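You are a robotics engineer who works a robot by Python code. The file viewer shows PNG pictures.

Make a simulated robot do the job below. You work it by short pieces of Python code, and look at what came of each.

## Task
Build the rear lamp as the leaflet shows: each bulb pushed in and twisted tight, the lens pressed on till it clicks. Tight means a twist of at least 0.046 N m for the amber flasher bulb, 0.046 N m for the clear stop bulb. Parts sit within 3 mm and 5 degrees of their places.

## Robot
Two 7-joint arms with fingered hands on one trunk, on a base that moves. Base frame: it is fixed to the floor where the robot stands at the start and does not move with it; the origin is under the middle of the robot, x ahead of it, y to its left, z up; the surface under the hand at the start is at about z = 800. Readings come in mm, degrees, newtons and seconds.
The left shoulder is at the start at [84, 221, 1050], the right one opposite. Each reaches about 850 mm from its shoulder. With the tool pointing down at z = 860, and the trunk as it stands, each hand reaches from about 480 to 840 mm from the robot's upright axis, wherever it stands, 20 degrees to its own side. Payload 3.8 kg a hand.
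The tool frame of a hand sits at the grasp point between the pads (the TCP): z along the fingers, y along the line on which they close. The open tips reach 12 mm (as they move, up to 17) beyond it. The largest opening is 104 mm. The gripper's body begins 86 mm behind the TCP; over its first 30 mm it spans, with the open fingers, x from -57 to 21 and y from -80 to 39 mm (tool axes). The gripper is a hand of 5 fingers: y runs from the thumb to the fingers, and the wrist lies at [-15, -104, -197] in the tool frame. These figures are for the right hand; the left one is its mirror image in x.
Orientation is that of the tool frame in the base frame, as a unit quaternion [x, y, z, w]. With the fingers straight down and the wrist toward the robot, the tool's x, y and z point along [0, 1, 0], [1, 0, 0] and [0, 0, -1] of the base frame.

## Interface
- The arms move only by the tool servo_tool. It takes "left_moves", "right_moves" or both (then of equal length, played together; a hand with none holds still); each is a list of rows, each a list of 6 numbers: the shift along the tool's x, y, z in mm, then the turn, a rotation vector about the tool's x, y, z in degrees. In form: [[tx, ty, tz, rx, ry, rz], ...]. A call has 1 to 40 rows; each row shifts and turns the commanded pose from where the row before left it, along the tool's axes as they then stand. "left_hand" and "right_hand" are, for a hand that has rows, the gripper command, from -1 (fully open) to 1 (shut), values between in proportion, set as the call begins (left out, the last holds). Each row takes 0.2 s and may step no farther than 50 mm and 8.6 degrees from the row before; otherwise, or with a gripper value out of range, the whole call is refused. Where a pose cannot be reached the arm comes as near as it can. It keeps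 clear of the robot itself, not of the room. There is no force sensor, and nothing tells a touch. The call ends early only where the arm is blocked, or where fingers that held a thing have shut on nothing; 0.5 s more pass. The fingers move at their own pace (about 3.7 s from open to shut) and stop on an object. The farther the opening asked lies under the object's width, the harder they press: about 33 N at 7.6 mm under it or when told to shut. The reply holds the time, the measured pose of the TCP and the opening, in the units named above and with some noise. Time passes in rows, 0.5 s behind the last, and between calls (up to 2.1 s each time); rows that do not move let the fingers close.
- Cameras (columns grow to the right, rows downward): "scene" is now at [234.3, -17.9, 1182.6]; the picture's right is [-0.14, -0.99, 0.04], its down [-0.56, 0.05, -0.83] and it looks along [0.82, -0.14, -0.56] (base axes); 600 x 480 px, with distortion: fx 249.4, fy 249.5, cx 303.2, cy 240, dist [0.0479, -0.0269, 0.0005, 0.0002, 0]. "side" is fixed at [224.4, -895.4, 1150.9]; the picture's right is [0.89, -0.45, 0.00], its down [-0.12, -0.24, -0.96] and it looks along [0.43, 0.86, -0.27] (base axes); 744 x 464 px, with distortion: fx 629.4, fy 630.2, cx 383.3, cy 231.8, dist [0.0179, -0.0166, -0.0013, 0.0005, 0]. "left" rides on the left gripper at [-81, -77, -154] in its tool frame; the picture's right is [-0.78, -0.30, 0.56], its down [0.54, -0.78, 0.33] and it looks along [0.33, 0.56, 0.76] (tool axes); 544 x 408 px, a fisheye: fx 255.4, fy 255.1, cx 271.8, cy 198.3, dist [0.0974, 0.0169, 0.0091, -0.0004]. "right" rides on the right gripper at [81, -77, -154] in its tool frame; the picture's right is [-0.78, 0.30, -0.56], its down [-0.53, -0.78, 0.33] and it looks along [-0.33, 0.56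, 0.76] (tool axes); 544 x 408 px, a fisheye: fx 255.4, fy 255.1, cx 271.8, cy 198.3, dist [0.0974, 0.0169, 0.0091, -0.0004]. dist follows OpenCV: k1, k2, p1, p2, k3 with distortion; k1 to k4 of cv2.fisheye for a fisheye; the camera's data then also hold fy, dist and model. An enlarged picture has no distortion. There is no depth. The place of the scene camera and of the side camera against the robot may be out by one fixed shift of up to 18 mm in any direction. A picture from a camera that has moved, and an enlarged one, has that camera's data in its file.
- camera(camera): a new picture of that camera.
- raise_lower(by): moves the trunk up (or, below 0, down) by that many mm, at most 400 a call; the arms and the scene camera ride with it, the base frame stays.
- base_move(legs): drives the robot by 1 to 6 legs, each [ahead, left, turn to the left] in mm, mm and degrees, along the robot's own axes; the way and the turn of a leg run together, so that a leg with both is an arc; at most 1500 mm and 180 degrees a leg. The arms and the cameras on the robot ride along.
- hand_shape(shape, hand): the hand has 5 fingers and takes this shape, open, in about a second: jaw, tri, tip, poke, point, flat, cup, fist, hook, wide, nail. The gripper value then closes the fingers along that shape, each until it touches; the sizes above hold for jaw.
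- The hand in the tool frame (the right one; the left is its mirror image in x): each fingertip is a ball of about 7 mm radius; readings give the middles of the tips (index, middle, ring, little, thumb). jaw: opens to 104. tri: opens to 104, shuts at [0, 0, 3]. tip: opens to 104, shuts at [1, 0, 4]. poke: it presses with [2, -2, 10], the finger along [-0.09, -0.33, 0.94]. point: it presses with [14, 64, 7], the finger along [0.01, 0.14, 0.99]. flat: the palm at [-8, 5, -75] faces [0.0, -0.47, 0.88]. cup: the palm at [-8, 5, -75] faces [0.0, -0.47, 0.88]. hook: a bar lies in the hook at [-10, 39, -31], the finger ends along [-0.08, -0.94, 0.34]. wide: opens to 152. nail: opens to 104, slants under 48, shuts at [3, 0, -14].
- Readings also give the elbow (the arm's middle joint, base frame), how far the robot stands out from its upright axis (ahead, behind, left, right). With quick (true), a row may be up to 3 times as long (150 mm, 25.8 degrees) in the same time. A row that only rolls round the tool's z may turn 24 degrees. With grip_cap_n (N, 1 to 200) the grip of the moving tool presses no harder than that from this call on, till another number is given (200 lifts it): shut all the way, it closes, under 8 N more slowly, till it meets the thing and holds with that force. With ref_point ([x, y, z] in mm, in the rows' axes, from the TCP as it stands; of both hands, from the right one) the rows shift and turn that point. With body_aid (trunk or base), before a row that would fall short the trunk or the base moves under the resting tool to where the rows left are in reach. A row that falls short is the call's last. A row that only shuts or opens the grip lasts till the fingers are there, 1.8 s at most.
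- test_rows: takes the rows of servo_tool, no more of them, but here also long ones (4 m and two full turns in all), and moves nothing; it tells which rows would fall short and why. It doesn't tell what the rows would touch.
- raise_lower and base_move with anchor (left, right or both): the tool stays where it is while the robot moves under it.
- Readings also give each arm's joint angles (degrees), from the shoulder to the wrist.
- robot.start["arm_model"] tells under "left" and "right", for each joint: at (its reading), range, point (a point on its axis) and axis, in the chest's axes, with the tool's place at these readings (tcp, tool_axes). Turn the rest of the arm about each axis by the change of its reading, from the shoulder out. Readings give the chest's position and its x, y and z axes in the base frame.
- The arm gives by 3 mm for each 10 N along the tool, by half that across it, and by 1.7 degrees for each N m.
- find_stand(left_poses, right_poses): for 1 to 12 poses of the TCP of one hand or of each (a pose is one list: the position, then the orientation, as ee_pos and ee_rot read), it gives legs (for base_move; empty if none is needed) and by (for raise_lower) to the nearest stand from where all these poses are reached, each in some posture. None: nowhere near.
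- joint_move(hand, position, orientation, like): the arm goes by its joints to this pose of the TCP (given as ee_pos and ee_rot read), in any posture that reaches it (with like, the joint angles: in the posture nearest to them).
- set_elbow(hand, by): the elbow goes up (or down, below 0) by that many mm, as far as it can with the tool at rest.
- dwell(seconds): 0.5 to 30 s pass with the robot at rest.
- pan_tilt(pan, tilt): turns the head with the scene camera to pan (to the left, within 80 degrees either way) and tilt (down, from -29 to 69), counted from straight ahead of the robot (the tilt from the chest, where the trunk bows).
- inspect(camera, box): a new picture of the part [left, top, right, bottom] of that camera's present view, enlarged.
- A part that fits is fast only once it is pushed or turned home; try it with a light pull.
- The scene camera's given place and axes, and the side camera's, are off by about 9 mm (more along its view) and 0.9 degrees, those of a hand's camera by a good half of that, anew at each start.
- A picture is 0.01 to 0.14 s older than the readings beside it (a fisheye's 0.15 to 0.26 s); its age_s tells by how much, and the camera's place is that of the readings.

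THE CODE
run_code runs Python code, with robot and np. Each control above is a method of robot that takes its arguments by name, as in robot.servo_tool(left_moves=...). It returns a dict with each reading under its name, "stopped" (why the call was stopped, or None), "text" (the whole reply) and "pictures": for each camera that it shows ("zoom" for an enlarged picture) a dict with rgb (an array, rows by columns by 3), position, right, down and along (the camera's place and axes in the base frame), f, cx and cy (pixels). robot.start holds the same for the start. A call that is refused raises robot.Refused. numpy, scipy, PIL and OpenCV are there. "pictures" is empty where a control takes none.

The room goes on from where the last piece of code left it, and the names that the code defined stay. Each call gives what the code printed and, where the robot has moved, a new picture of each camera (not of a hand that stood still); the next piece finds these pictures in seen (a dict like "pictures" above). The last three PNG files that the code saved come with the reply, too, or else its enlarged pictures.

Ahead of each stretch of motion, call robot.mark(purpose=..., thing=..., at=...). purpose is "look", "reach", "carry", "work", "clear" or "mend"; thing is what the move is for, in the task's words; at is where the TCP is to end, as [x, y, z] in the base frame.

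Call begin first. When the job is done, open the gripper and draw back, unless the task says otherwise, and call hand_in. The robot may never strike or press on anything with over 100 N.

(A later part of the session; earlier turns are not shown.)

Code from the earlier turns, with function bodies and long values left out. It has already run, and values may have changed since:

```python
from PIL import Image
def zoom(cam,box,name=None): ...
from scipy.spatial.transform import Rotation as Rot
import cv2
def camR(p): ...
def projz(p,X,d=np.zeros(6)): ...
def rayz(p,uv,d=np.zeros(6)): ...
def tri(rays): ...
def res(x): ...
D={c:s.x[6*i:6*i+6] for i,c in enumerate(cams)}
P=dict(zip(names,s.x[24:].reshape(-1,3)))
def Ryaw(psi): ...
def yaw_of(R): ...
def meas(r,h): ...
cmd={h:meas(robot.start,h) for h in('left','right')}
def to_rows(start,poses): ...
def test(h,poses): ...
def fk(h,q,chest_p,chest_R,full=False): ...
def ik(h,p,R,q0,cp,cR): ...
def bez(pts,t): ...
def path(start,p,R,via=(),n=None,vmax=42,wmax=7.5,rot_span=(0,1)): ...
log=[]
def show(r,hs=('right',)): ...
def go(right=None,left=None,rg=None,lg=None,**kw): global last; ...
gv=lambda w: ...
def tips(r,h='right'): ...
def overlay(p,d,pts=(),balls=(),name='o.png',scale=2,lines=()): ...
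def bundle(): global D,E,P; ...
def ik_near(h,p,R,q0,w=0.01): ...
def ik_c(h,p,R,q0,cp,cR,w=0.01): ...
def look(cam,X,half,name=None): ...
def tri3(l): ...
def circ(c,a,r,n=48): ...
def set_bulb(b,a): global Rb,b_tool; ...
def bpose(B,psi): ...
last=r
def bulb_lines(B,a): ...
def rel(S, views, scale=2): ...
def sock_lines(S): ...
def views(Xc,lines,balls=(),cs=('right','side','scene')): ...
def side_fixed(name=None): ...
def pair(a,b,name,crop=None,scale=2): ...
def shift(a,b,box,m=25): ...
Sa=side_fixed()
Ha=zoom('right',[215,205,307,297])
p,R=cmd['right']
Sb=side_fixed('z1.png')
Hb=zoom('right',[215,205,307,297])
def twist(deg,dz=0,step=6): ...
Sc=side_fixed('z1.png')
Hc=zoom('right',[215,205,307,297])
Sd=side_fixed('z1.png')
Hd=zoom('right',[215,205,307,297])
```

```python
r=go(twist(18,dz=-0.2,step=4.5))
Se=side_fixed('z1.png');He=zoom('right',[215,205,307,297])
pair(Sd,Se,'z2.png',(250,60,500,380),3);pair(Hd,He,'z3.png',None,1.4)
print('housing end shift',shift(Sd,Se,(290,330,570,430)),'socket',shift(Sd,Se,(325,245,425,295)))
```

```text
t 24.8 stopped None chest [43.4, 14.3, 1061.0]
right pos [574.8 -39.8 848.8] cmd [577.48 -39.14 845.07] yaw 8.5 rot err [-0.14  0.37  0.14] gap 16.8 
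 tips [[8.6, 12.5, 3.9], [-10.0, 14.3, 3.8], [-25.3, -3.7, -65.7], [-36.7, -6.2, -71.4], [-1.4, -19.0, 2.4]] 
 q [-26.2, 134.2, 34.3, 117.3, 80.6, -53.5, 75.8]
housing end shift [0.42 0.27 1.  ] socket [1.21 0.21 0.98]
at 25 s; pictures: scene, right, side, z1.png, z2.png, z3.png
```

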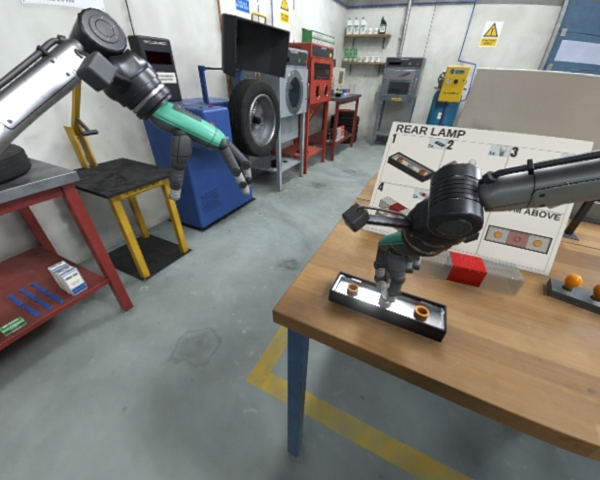

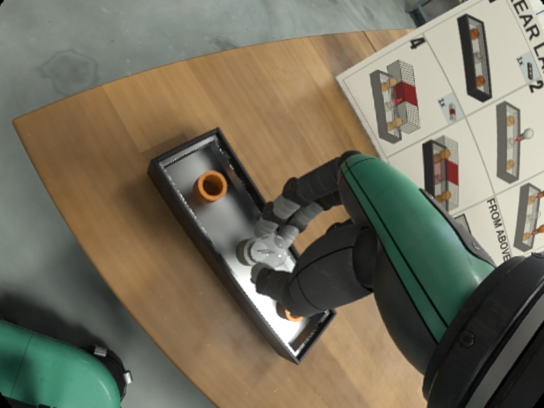

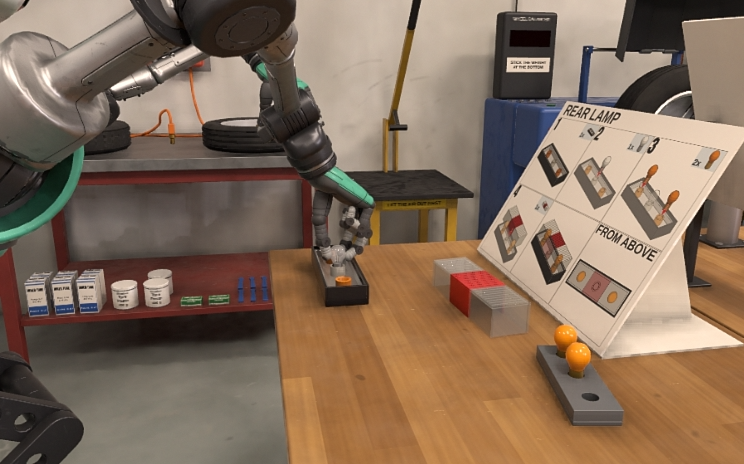

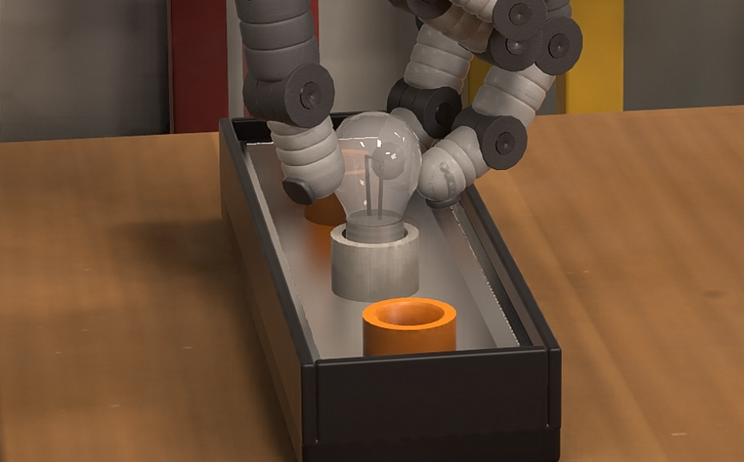

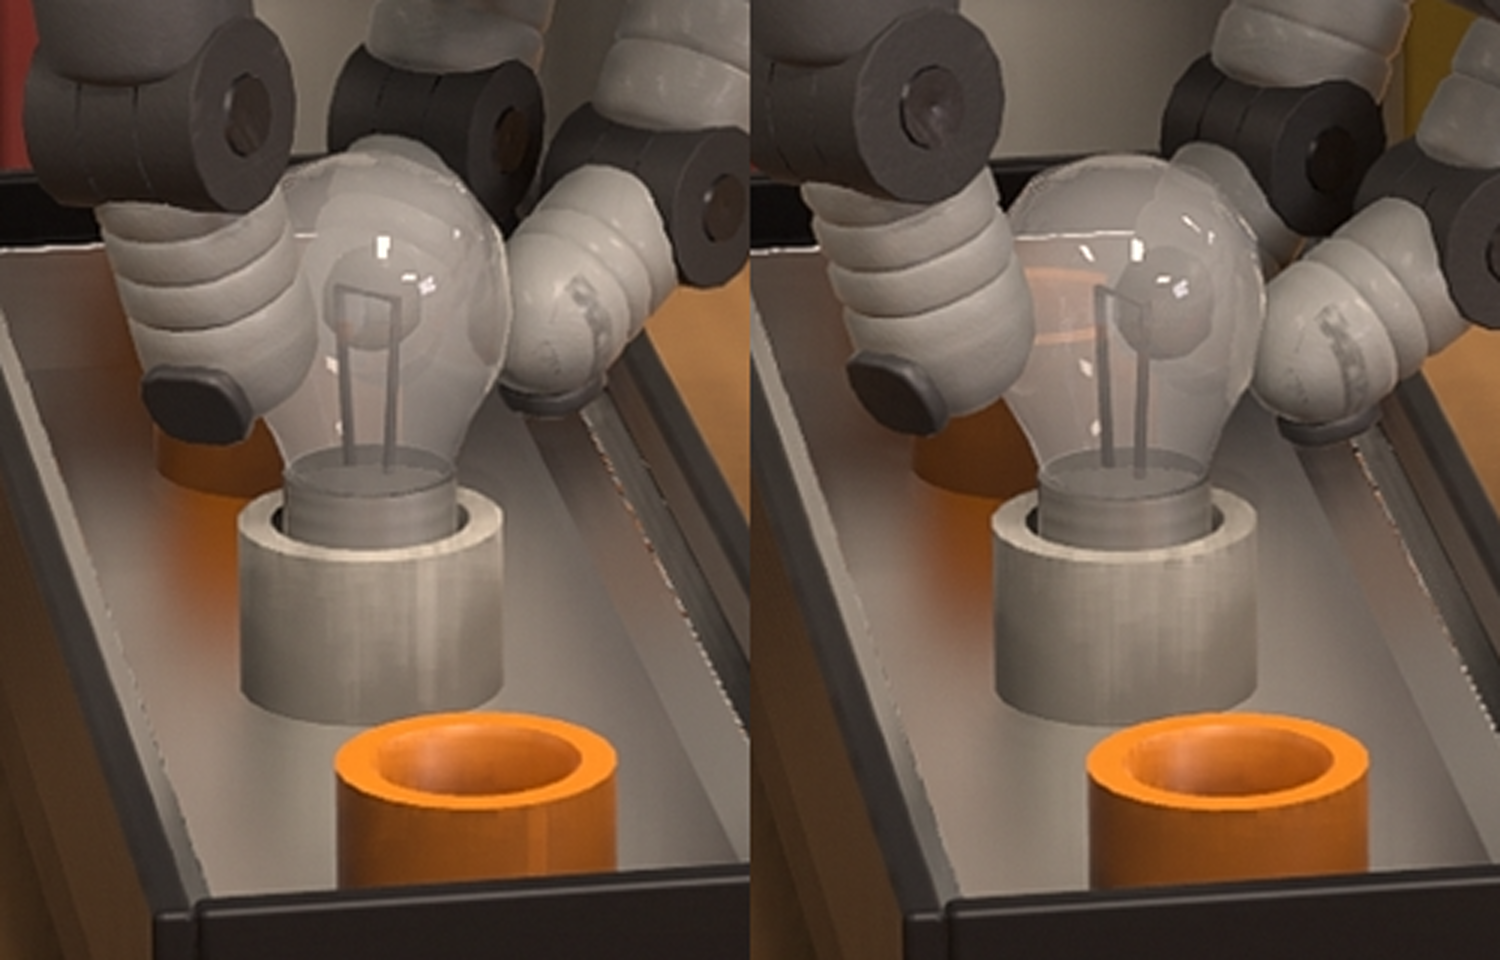

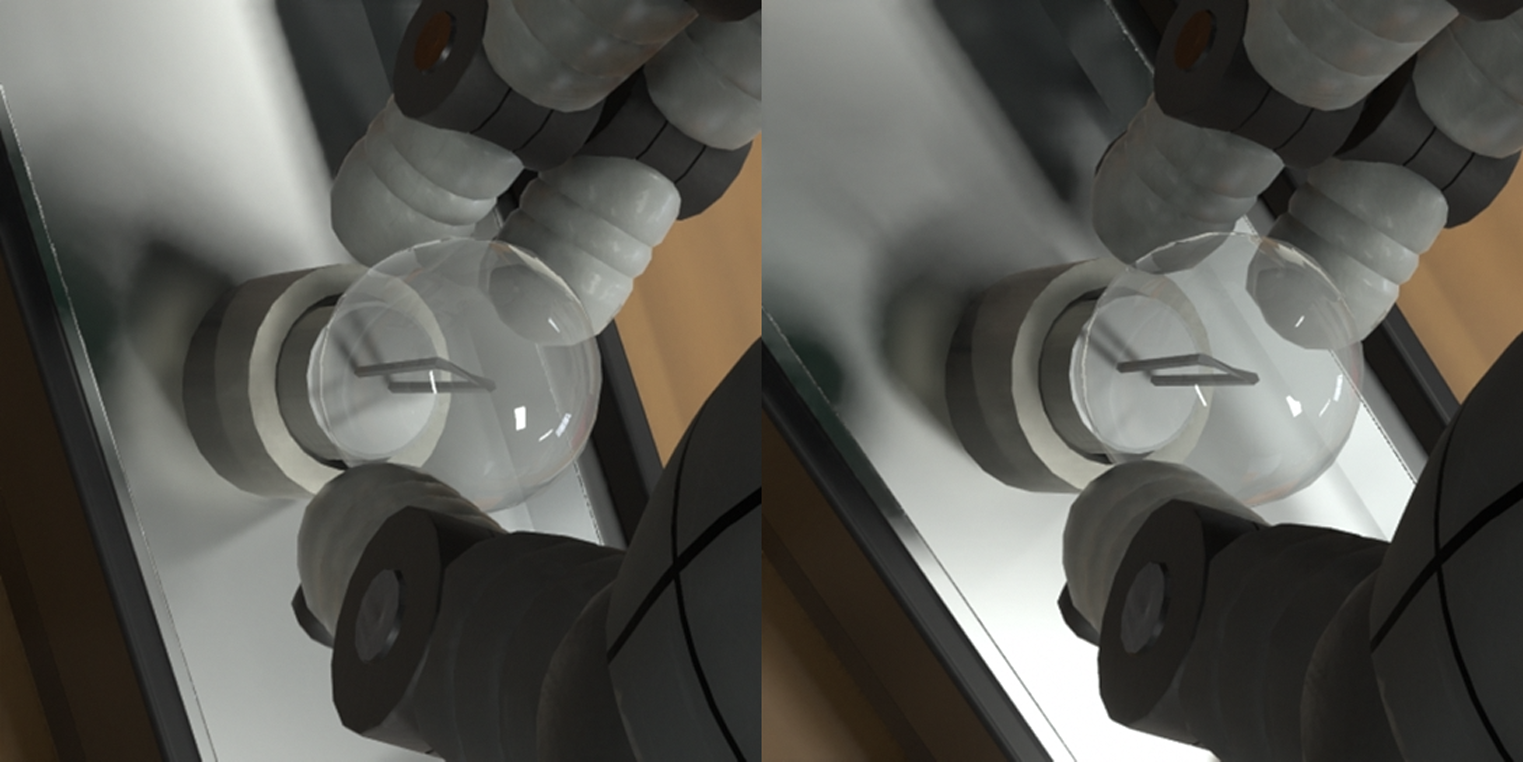

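```python
r=go(twist(20,dz=-0.1,step=5))
Sf=side_fixed('z1.png');Hf=zoom('right',[215,205,307,297])
pair(Se,Sf,'z2.png',(250,60,500,380),3);pair(He,Hf,'z3.png',None,1.4)
print('housing end shift',shift(Se,Sf,(290,330,570,430)),'socket',shift(Se,Sf,(325,245,425,295)))
```

```text
t 26.1 stopped None chest [43.1, 13.3, 1060.0]
right pos [576.7 -39.2 845.6] cmd [577.63 -39.91 844.97] yaw -11.6 rot err [-0.31  0.13  0.25] gap 16.9 
 tips [[7.5, 9.7, 2.6], [-9.1, 15.4, 4.7], [-25.3, -3.7, -65.7], [-36.7, -6.2, -71.4], [1.8, -18.0, 3.3]] 
 q [-32.6, 135.7, 41.9, 115.3, 79.3, -67.4, 95.5]
housing end shift [-15.85   6.28   0.94] socket [5.68 4.59 0.94]
at 26 s; pictures: scene, right, side, z1.png, z2.png, z3.png
```

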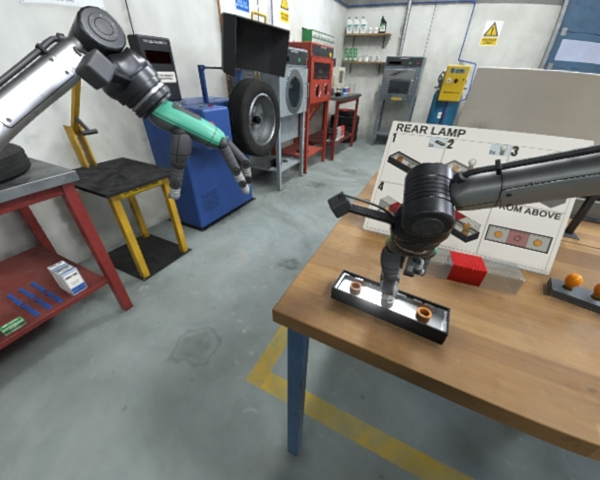

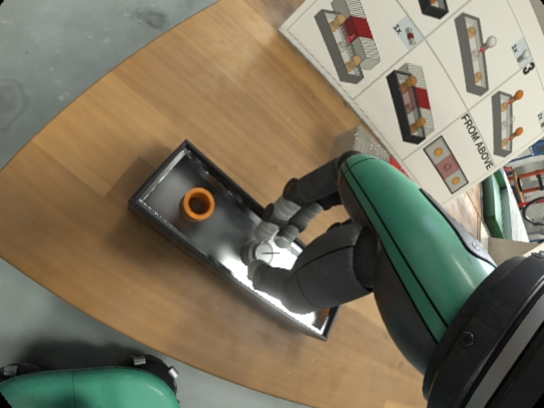

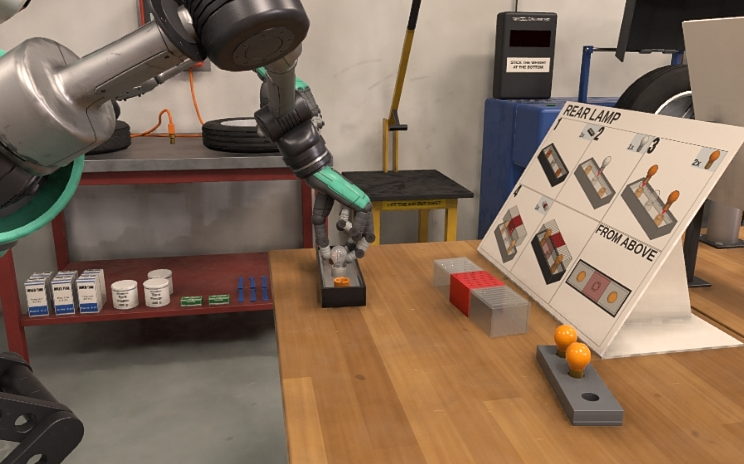

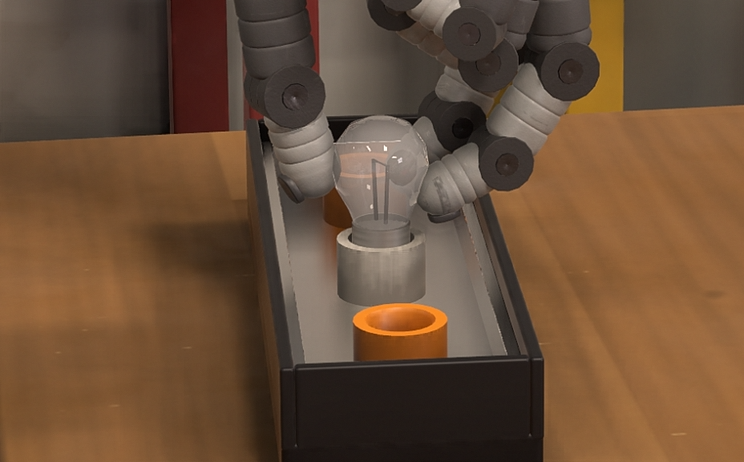

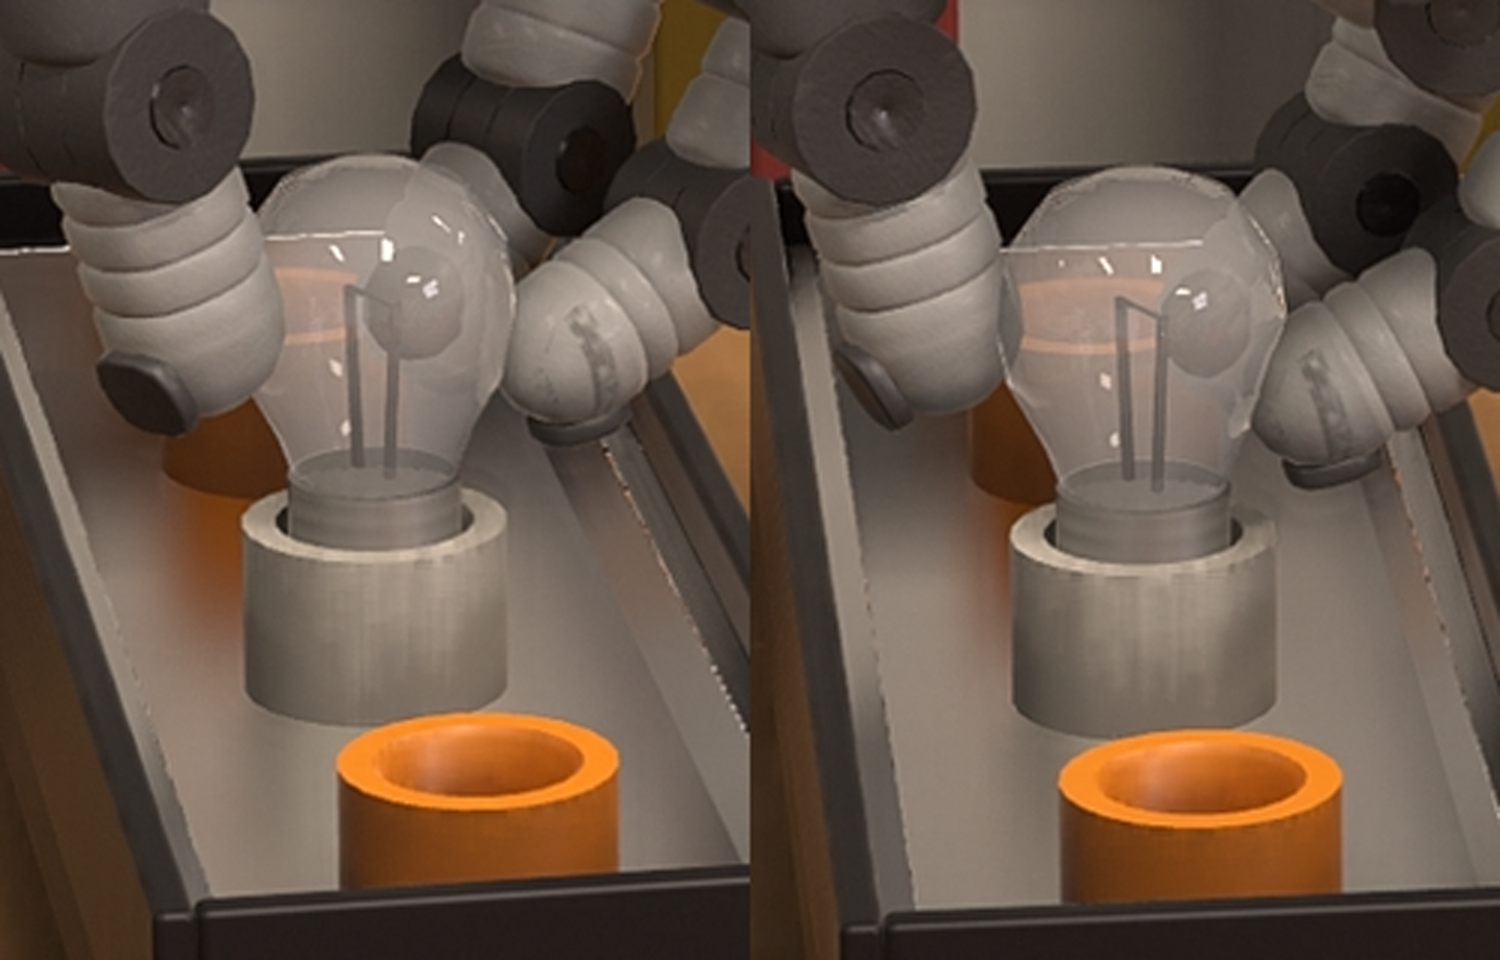

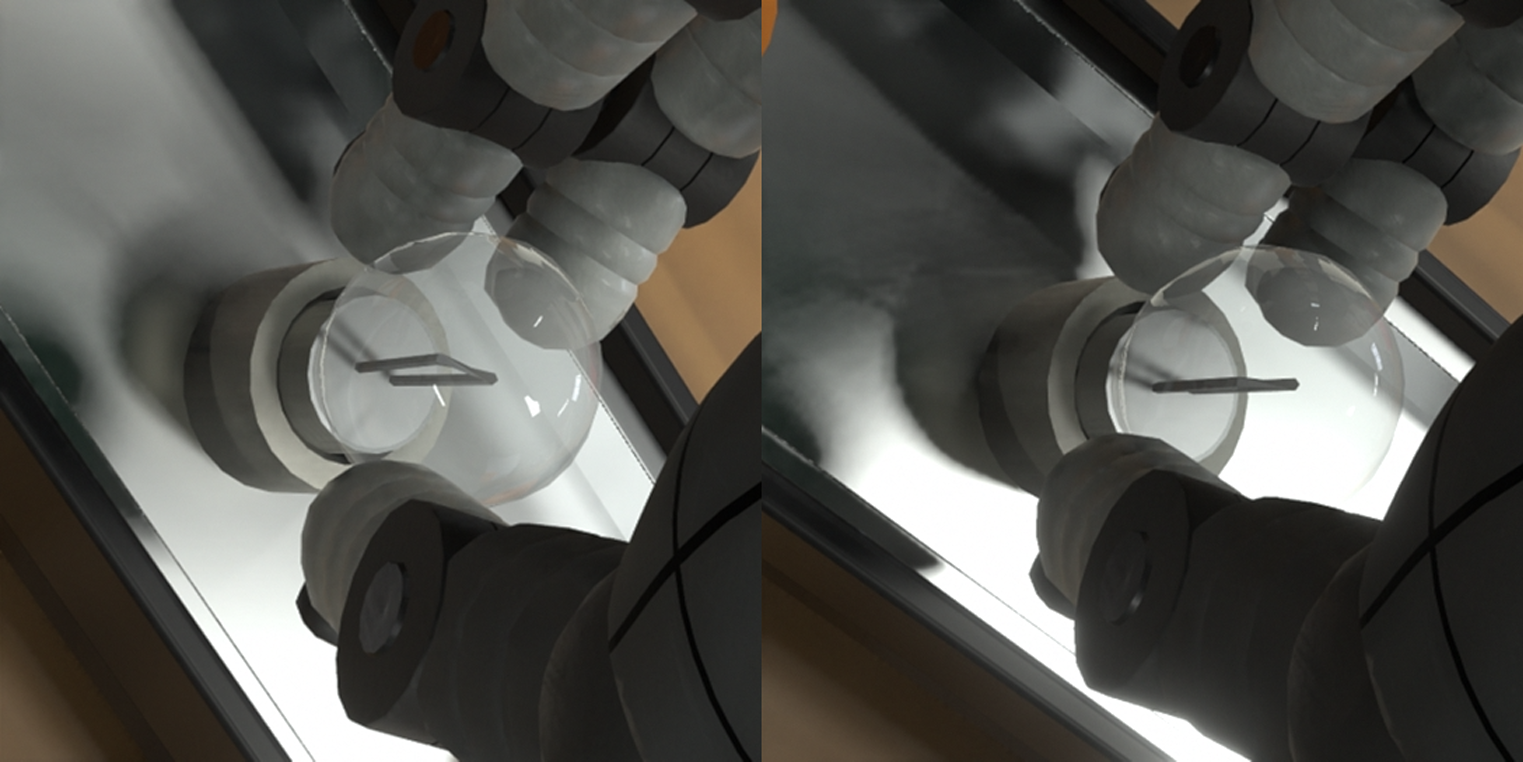

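```python
def onz(z,c,uv,h):
    o,v=rayz(z,uv,D[c]);return o+v*(h-o[2])/v[2]
for nm,z,a,b in (('b',Hb,(435,358),(486,390)),('c',Hc,(434,358),(486,390)),('d',Hd,(438,360),(493,387)),('e',He,(440,357),(495,380)),('f',Hf,(478,381),(536,384))):
    A=onz(z,'right',np.array(a)/1.4,849);B=onz(z,'right',np.array(b)/1.4,849);d=B-A
    print(nm,np.degrees(np.arctan2(d[1],d[0])),np.linalg.norm(d),(A+B)/2)
ZLh=look('left',P['S2'],55,'z1.png');ZCh=look('scene',P['S2'],70,'z2.png');ZRh=zoom('right',[120,130,300,310],'z3.png')
boxes=[[20,120,112,212],[40,230,132,322],[140,20,232,112],[180,310,272,402],[10,0,102,92],[330,20,422,112],[430,60,522,152]]
pre=[zoom('right',b) for b in boxes]
```

```text
b 14.953396878574729 6.173284508269867 [577.37 -40.24 849.  ]
c -26.7982138004807 6.224839447633551 [575.43 -41.16 849.  ]
d -57.69932909302055 6.3334489952705475 [573.26 -40.53 849.  ]
e -72.69494172651464 6.217633417242954 [575.1  -40.65 849.  ]
f -76.53551778156375 6.264826681732109 [575.68 -43.23 849.  ]
at 26 s; pictures: z1.png, z2.png, z3.png
```

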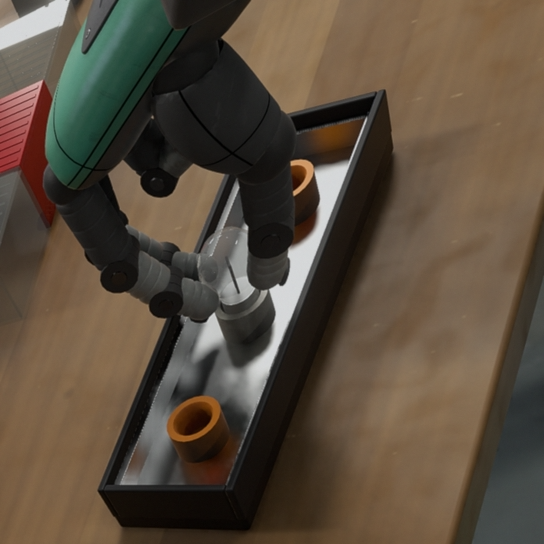

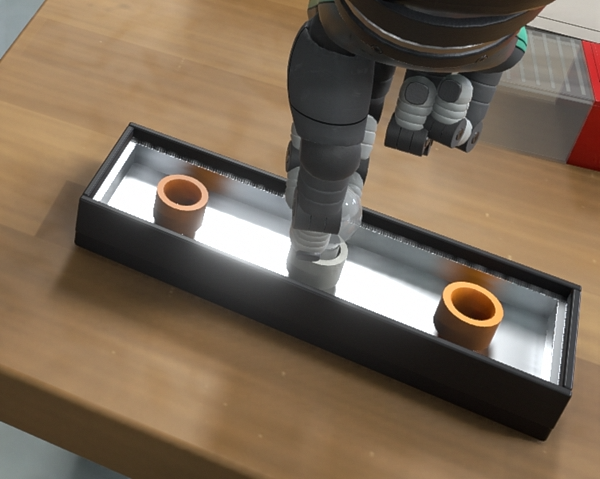

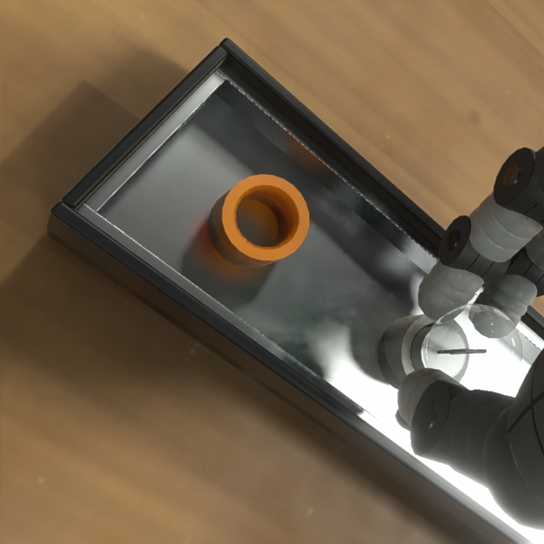

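```python
robot.mark(purpose='clear',thing='clear stop bulb',at=[float(v) for v in cmd['right'][0]])
r=go([cmd['right']],rg=gv(40))
post=[zoom('right',b) for b in boxes]
Sg=side_fixed('z1.png');Hg=zoom('right',[215,205,307,297])
pair(Hf,Hg,'z3.png',None,1.4)
print('housing end shift',shift(Sf,Sg,(290,330,540,430)),'socket',shift(Sf,Sg,(335,255,425,295)))
for a,b,bx in zip(pre,post,boxes):
    print(bx,[shift(a,b,(x,y,x+200,y+200),30).round(2).tolist() for x in(50,290) for y in(50,290)])
Image.fromarray(np.vstack([np.hstack([cv2.resize(z['rgb'],(360,360)) for z in (post+[Hg])[i:i+4]]) for i in(0,4)])).save('z2.png')
```

```text
t 27.9 stopped None chest [43.1, 13.4, 1060.0]
right pos [575.  -40.2 846.3] cmd [577.63 -39.91 844.97] yaw -11.6 rot err [-0.15  0.12  0.25] gap 39.6 
 tips [[9.7, 26.8, 4.0], [-8.7, 26.5, 4.4], [-25.1, -7.2, -56.7], [-36.9, -6.3, -62.3], [0.4, -28.3, 3.6]] 
 q [-32.4, 135.6, 41.9, 115.4, 79.4, -67.5, 95.4]
housing end shift [-2.93  0.5   0.98] socket [-2.    1.76  0.98]
[20, 120, 112, 212] [[7.21, -3.79, 1.0], [5.9, -5.71, 0.99], [4.41, -3.03, 0.99], [4.11, -4.12, 1.0]]
[40, 230, 132, 322] [[3.92, -8.0, 0.98], [2.95, -8.94, 0.99], [-1.46, 0.88, 0.99], [1.4, -8.12, 1.0]]
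[140, 20, 232, 112] [[2.82, -0.23, 1.0], [2.99, -1.99, 0.99], [2.69, 0.14, 1.0], [2.0, -1.1, 1.0]]
[180, 310, 272, 402] [[-0.08, -7.13, 0.98], [-0.66, -8.02, 1.0], [-2.0, -1.36, 0.97], [1.05, -6.02, 1.0]]
[10, 0, 102, 92] [[3.32, -0.81, 0.99], [3.01, -1.25, 1.0], [3.05, -0.38, 1.0], [2.18, -1.03, 1.0]]
[330, 20, 422, 112] [[0.49, 0.64, 0.99], [0.24, 0.08, 1.0], [-0.17, 1.05, 1.0], [-0.26, 0.72, 1.0]]
[430, 60, 522, 152] [[-0.86, 0.15, 1.0], [-0.93, 0.58, 0.99], [-0.92, 1.15, 1.0], [-1.1, 0.92, 1.0]]
at 28 s; pictures: scene, right, side, z1.png, z3.png, z2.png
```

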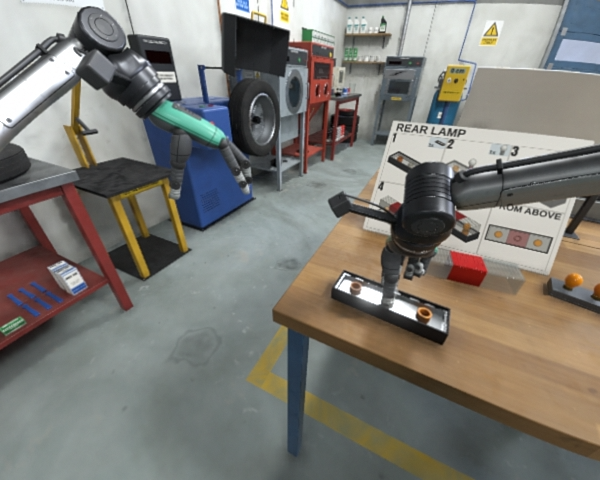

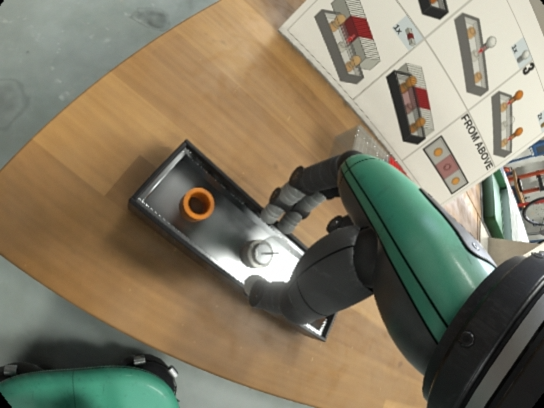

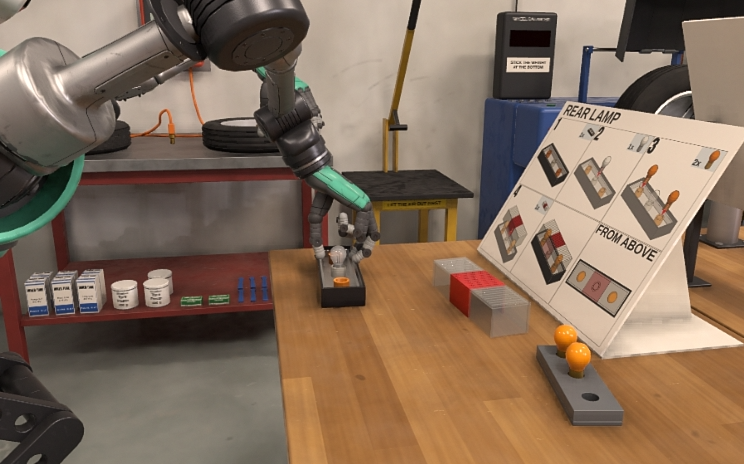

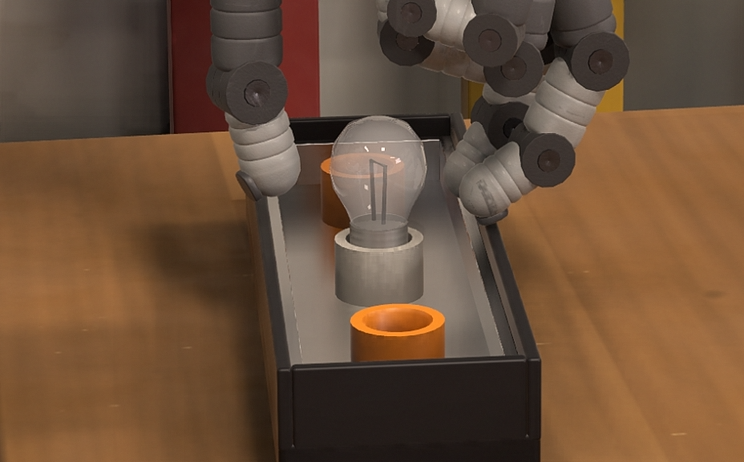

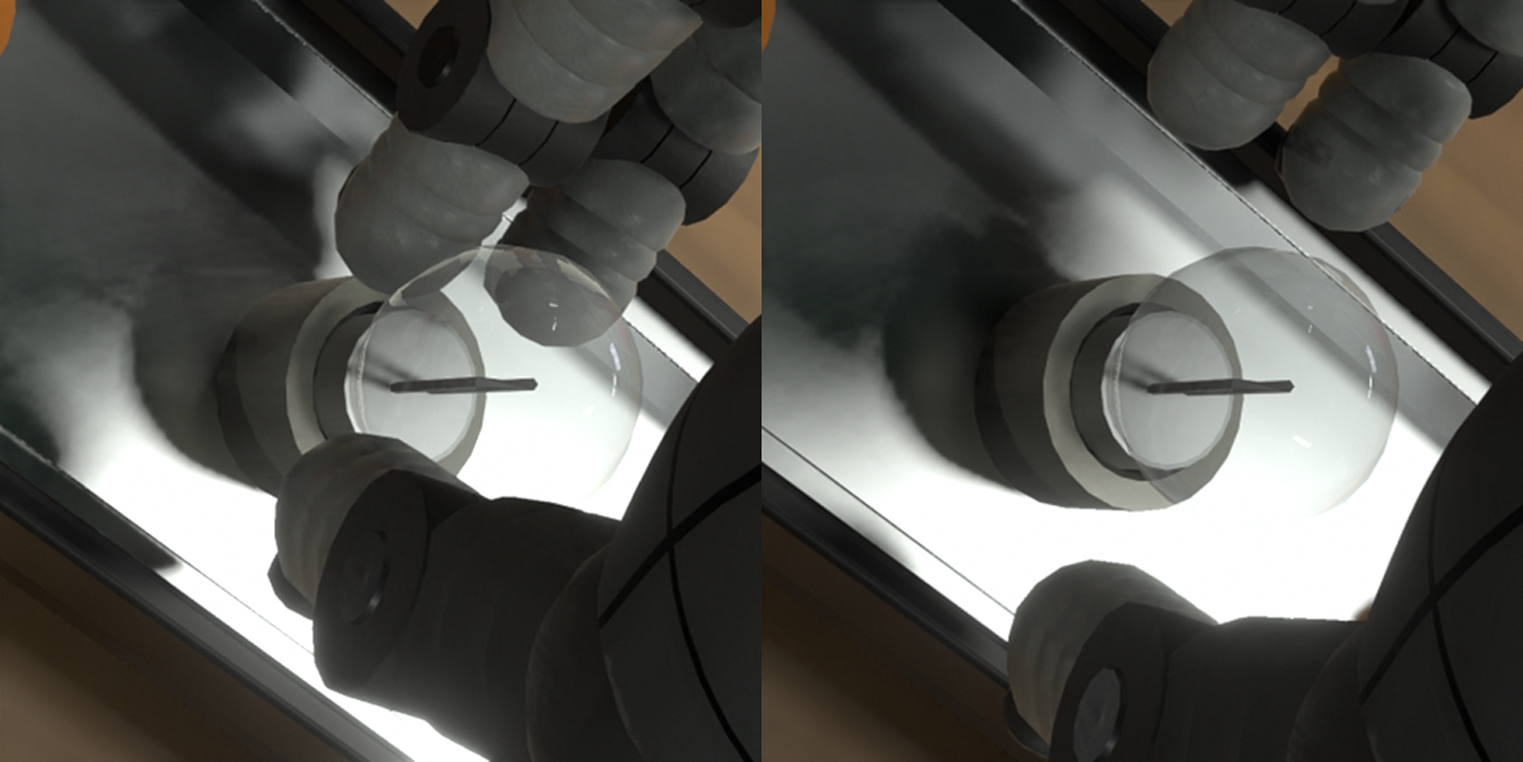

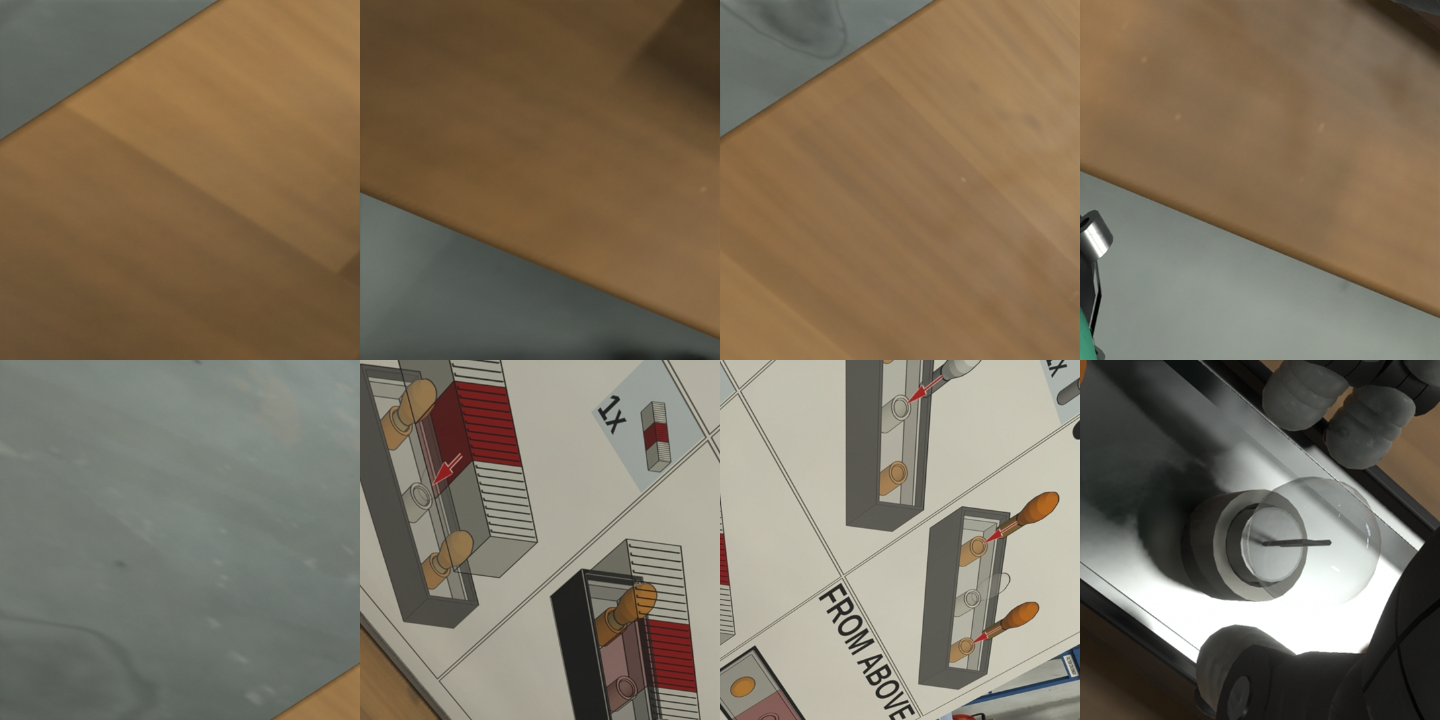

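```python
G2=tri3([(Sg,'side',(379,163)),(Hg,'right',(352,272))]);print(G2)
def ptrue(r,z):
    p,R=meas(r,'right');pc=np.array(z['position'])-R@[81,-77,-154];return p,pc
print(ptrue(last,Hg))
# globe in the tool frame as seen by the hand camera: compare with where it sat in the first grip
def in_tool(z,uv,R,ztool):
    o,v=rayz(z,uv,D['right']);o=R.T@(o-np.array(z['position']))+[81,-77,-154];v=R.T@v;return o+v*(ztool-o[2])/v[2]
Rm=meas(last,'right')[1]
for zt in(0,1,2,3): print(zt,in_tool(Hg,(352,272),Rm,zt),in_tool(Hg,(456/1.4,375/1.4),Rm,zt))
p,pc=ptrue(last,Hg);print(Rm.T@(G2-p),Rm.T@(G2-pc))
for lg in log: print(np.array(lg['right_ee_pos']))
```

```text
res [0.83, 0.83]
[574.49 -43.17 847.52]
(array([575. , -40.2, 846.3]), array([577.02, -38.99, 846.44]))
0 [-4.7  -2.39  0.  ] [-0.93 -3.76  0.  ]
1 [-5.26 -1.92  1.  ] [-1.46 -3.3   1.  ]
2 [-5.82 -1.45  2.  ] [-1.99 -2.84  2.  ]
3 [-6.37 -0.98  3.  ] [-2.52 -2.38  3.  ]
[-3.06 -0.06 -1.08] [-4.63 -1.77 -0.64]
[ 650.6 -488.2  905.8]
[ 655.4 -489.5  843. ]
[ 655.3 -489.6  843. ]
[ 656.5 -488.3  889.6]
[ 533.1 -211.8  890.2]
[573.2 -38.7 865.7]
[573.5 -37.3 848.6]
[573.6 -37.3 848.3]
[575.  -38.8 847.4]
[575.5 -38.5 847. ]
[574.8 -39.8 848.8]
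[576.7 -39.2 845.6]
[575.  -40.2 846.3]
at 28 s; pictures: none, as the robot has not moved
```

```python
p,R=cmd['right'];Gc=p+R@[-3.3,-2.4,-0.9]+[0,0,0.5]
g_tool=np.array([0,-2.3,4.0])
Rn=Ryaw(8);tgt=Gc-Rn@g_tool
robot.mark(purpose='work',thing='clear stop bulb',at=[float(v) for v in tgt])
r=go(path(cmd['right'],tgt,Rn,n=4))
Sh=side_fixed('z1.png');Hh=zoom('right',[215,205,307,297],'z2.png');look('left',G2,40,'z3.png')
```

```text
t 29.2 stopped None chest [43.1, 13.4, 1060.0]
right pos [575.3 -41.2 853.4] cmd [577.07 -42.34 850.84] yaw 8.0 rot err [ 0.15  0.17 -0.03] gap 39.6 
 tips [[9.7, 26.8, 4.0], [-8.7, 26.5, 4.4], [-25.1, -6.6, -55.2], [-36.6, -8.5, -61.7], [0.4, -28.3, 3.6]] 
 q [-27.9, 125.8, 37.7, 124.0, 65.9, -56.8, 84.1]
at 29 s; pictures: scene, right, side, z1.png, z2.png, z3.png
```

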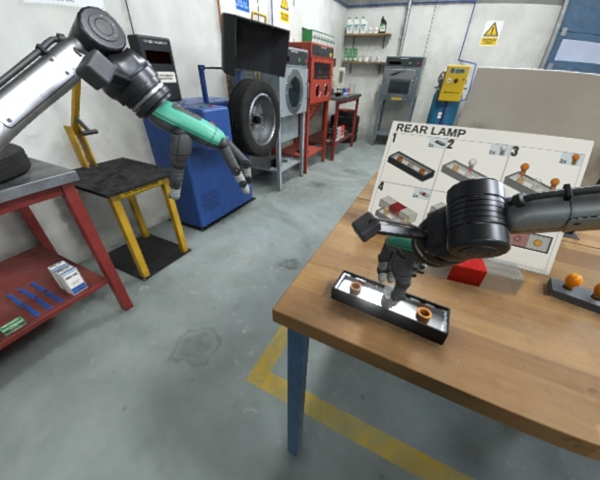

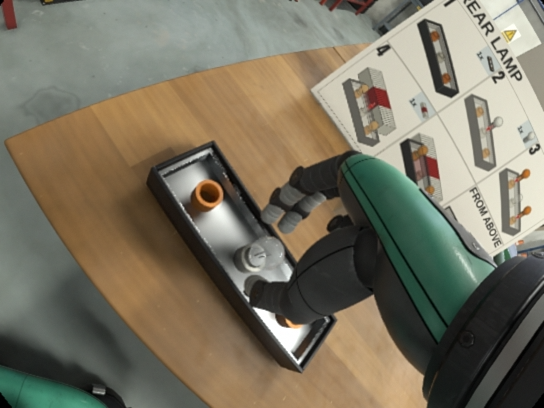

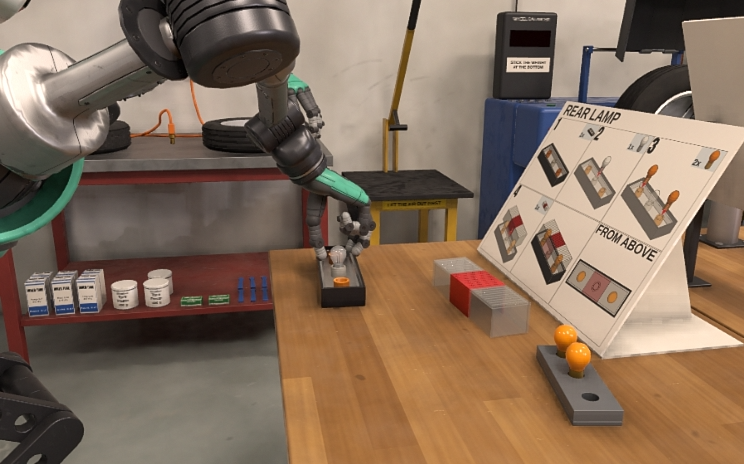

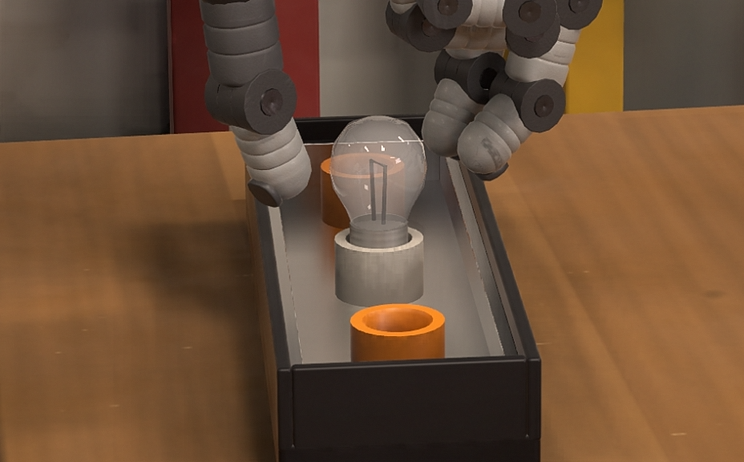

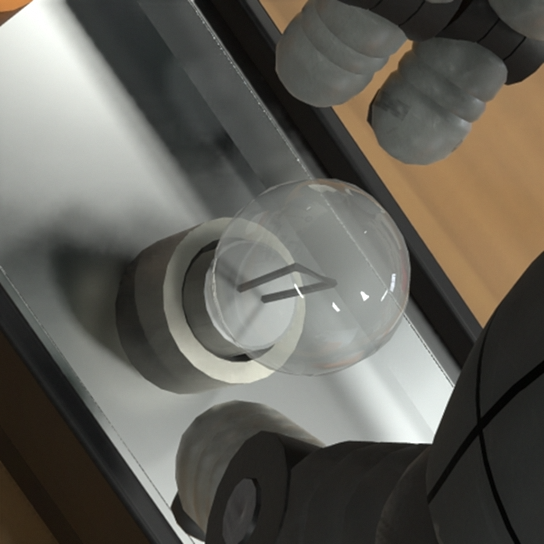

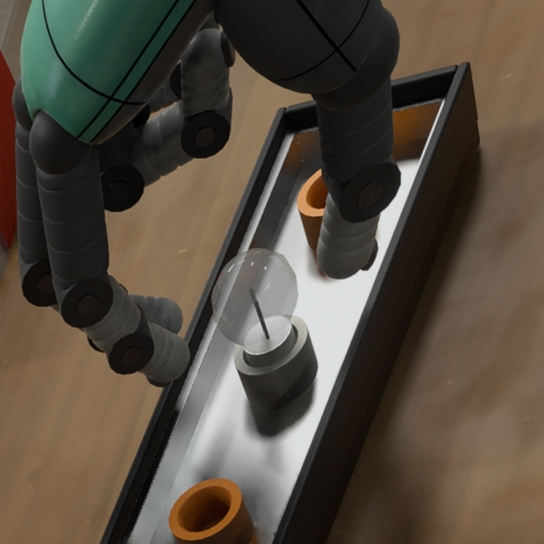

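```python
r=go([cmd['right']],rg=1,grip_cap_n=14)
Si=side_fixed();Hi=zoom('right',[215,205,307,297])
pair(Sh,Si,'z2.png',(250,60,500,380),3);pair(Hh,Hi,'z3.png',None,1.4)
print('housing end shift',shift(Sh,Si,(290,330,540,430)),'socket',shift(Sh,Si,(335,255,425,295)))
```

```text
t 31.0 stopped None chest [43.1, 13.5, 1060.0]
right pos [575.4 -41.  853.5] cmd [577.07 -42.34 850.84] yaw 8.0 rot err [0.15 0.17 0.05] gap 14.8 
 tips [[10.1, 10.7, 3.7], [-9.3, 14.2, 5.3], [-26.0, -7.1, -61.6], [-35.9, -7.5, -67.0], [0.2, -18.7, 3.2]] 
 q [-27.9, 125.8, 37.7, 124.0, 65.9, -56.8, 84.1]
housing end shift [-1.6   0.52  0.99] socket [-1.79  0.88  0.99]
at 31 s; pictures: scene, right, side, z2.png, z3.png
```

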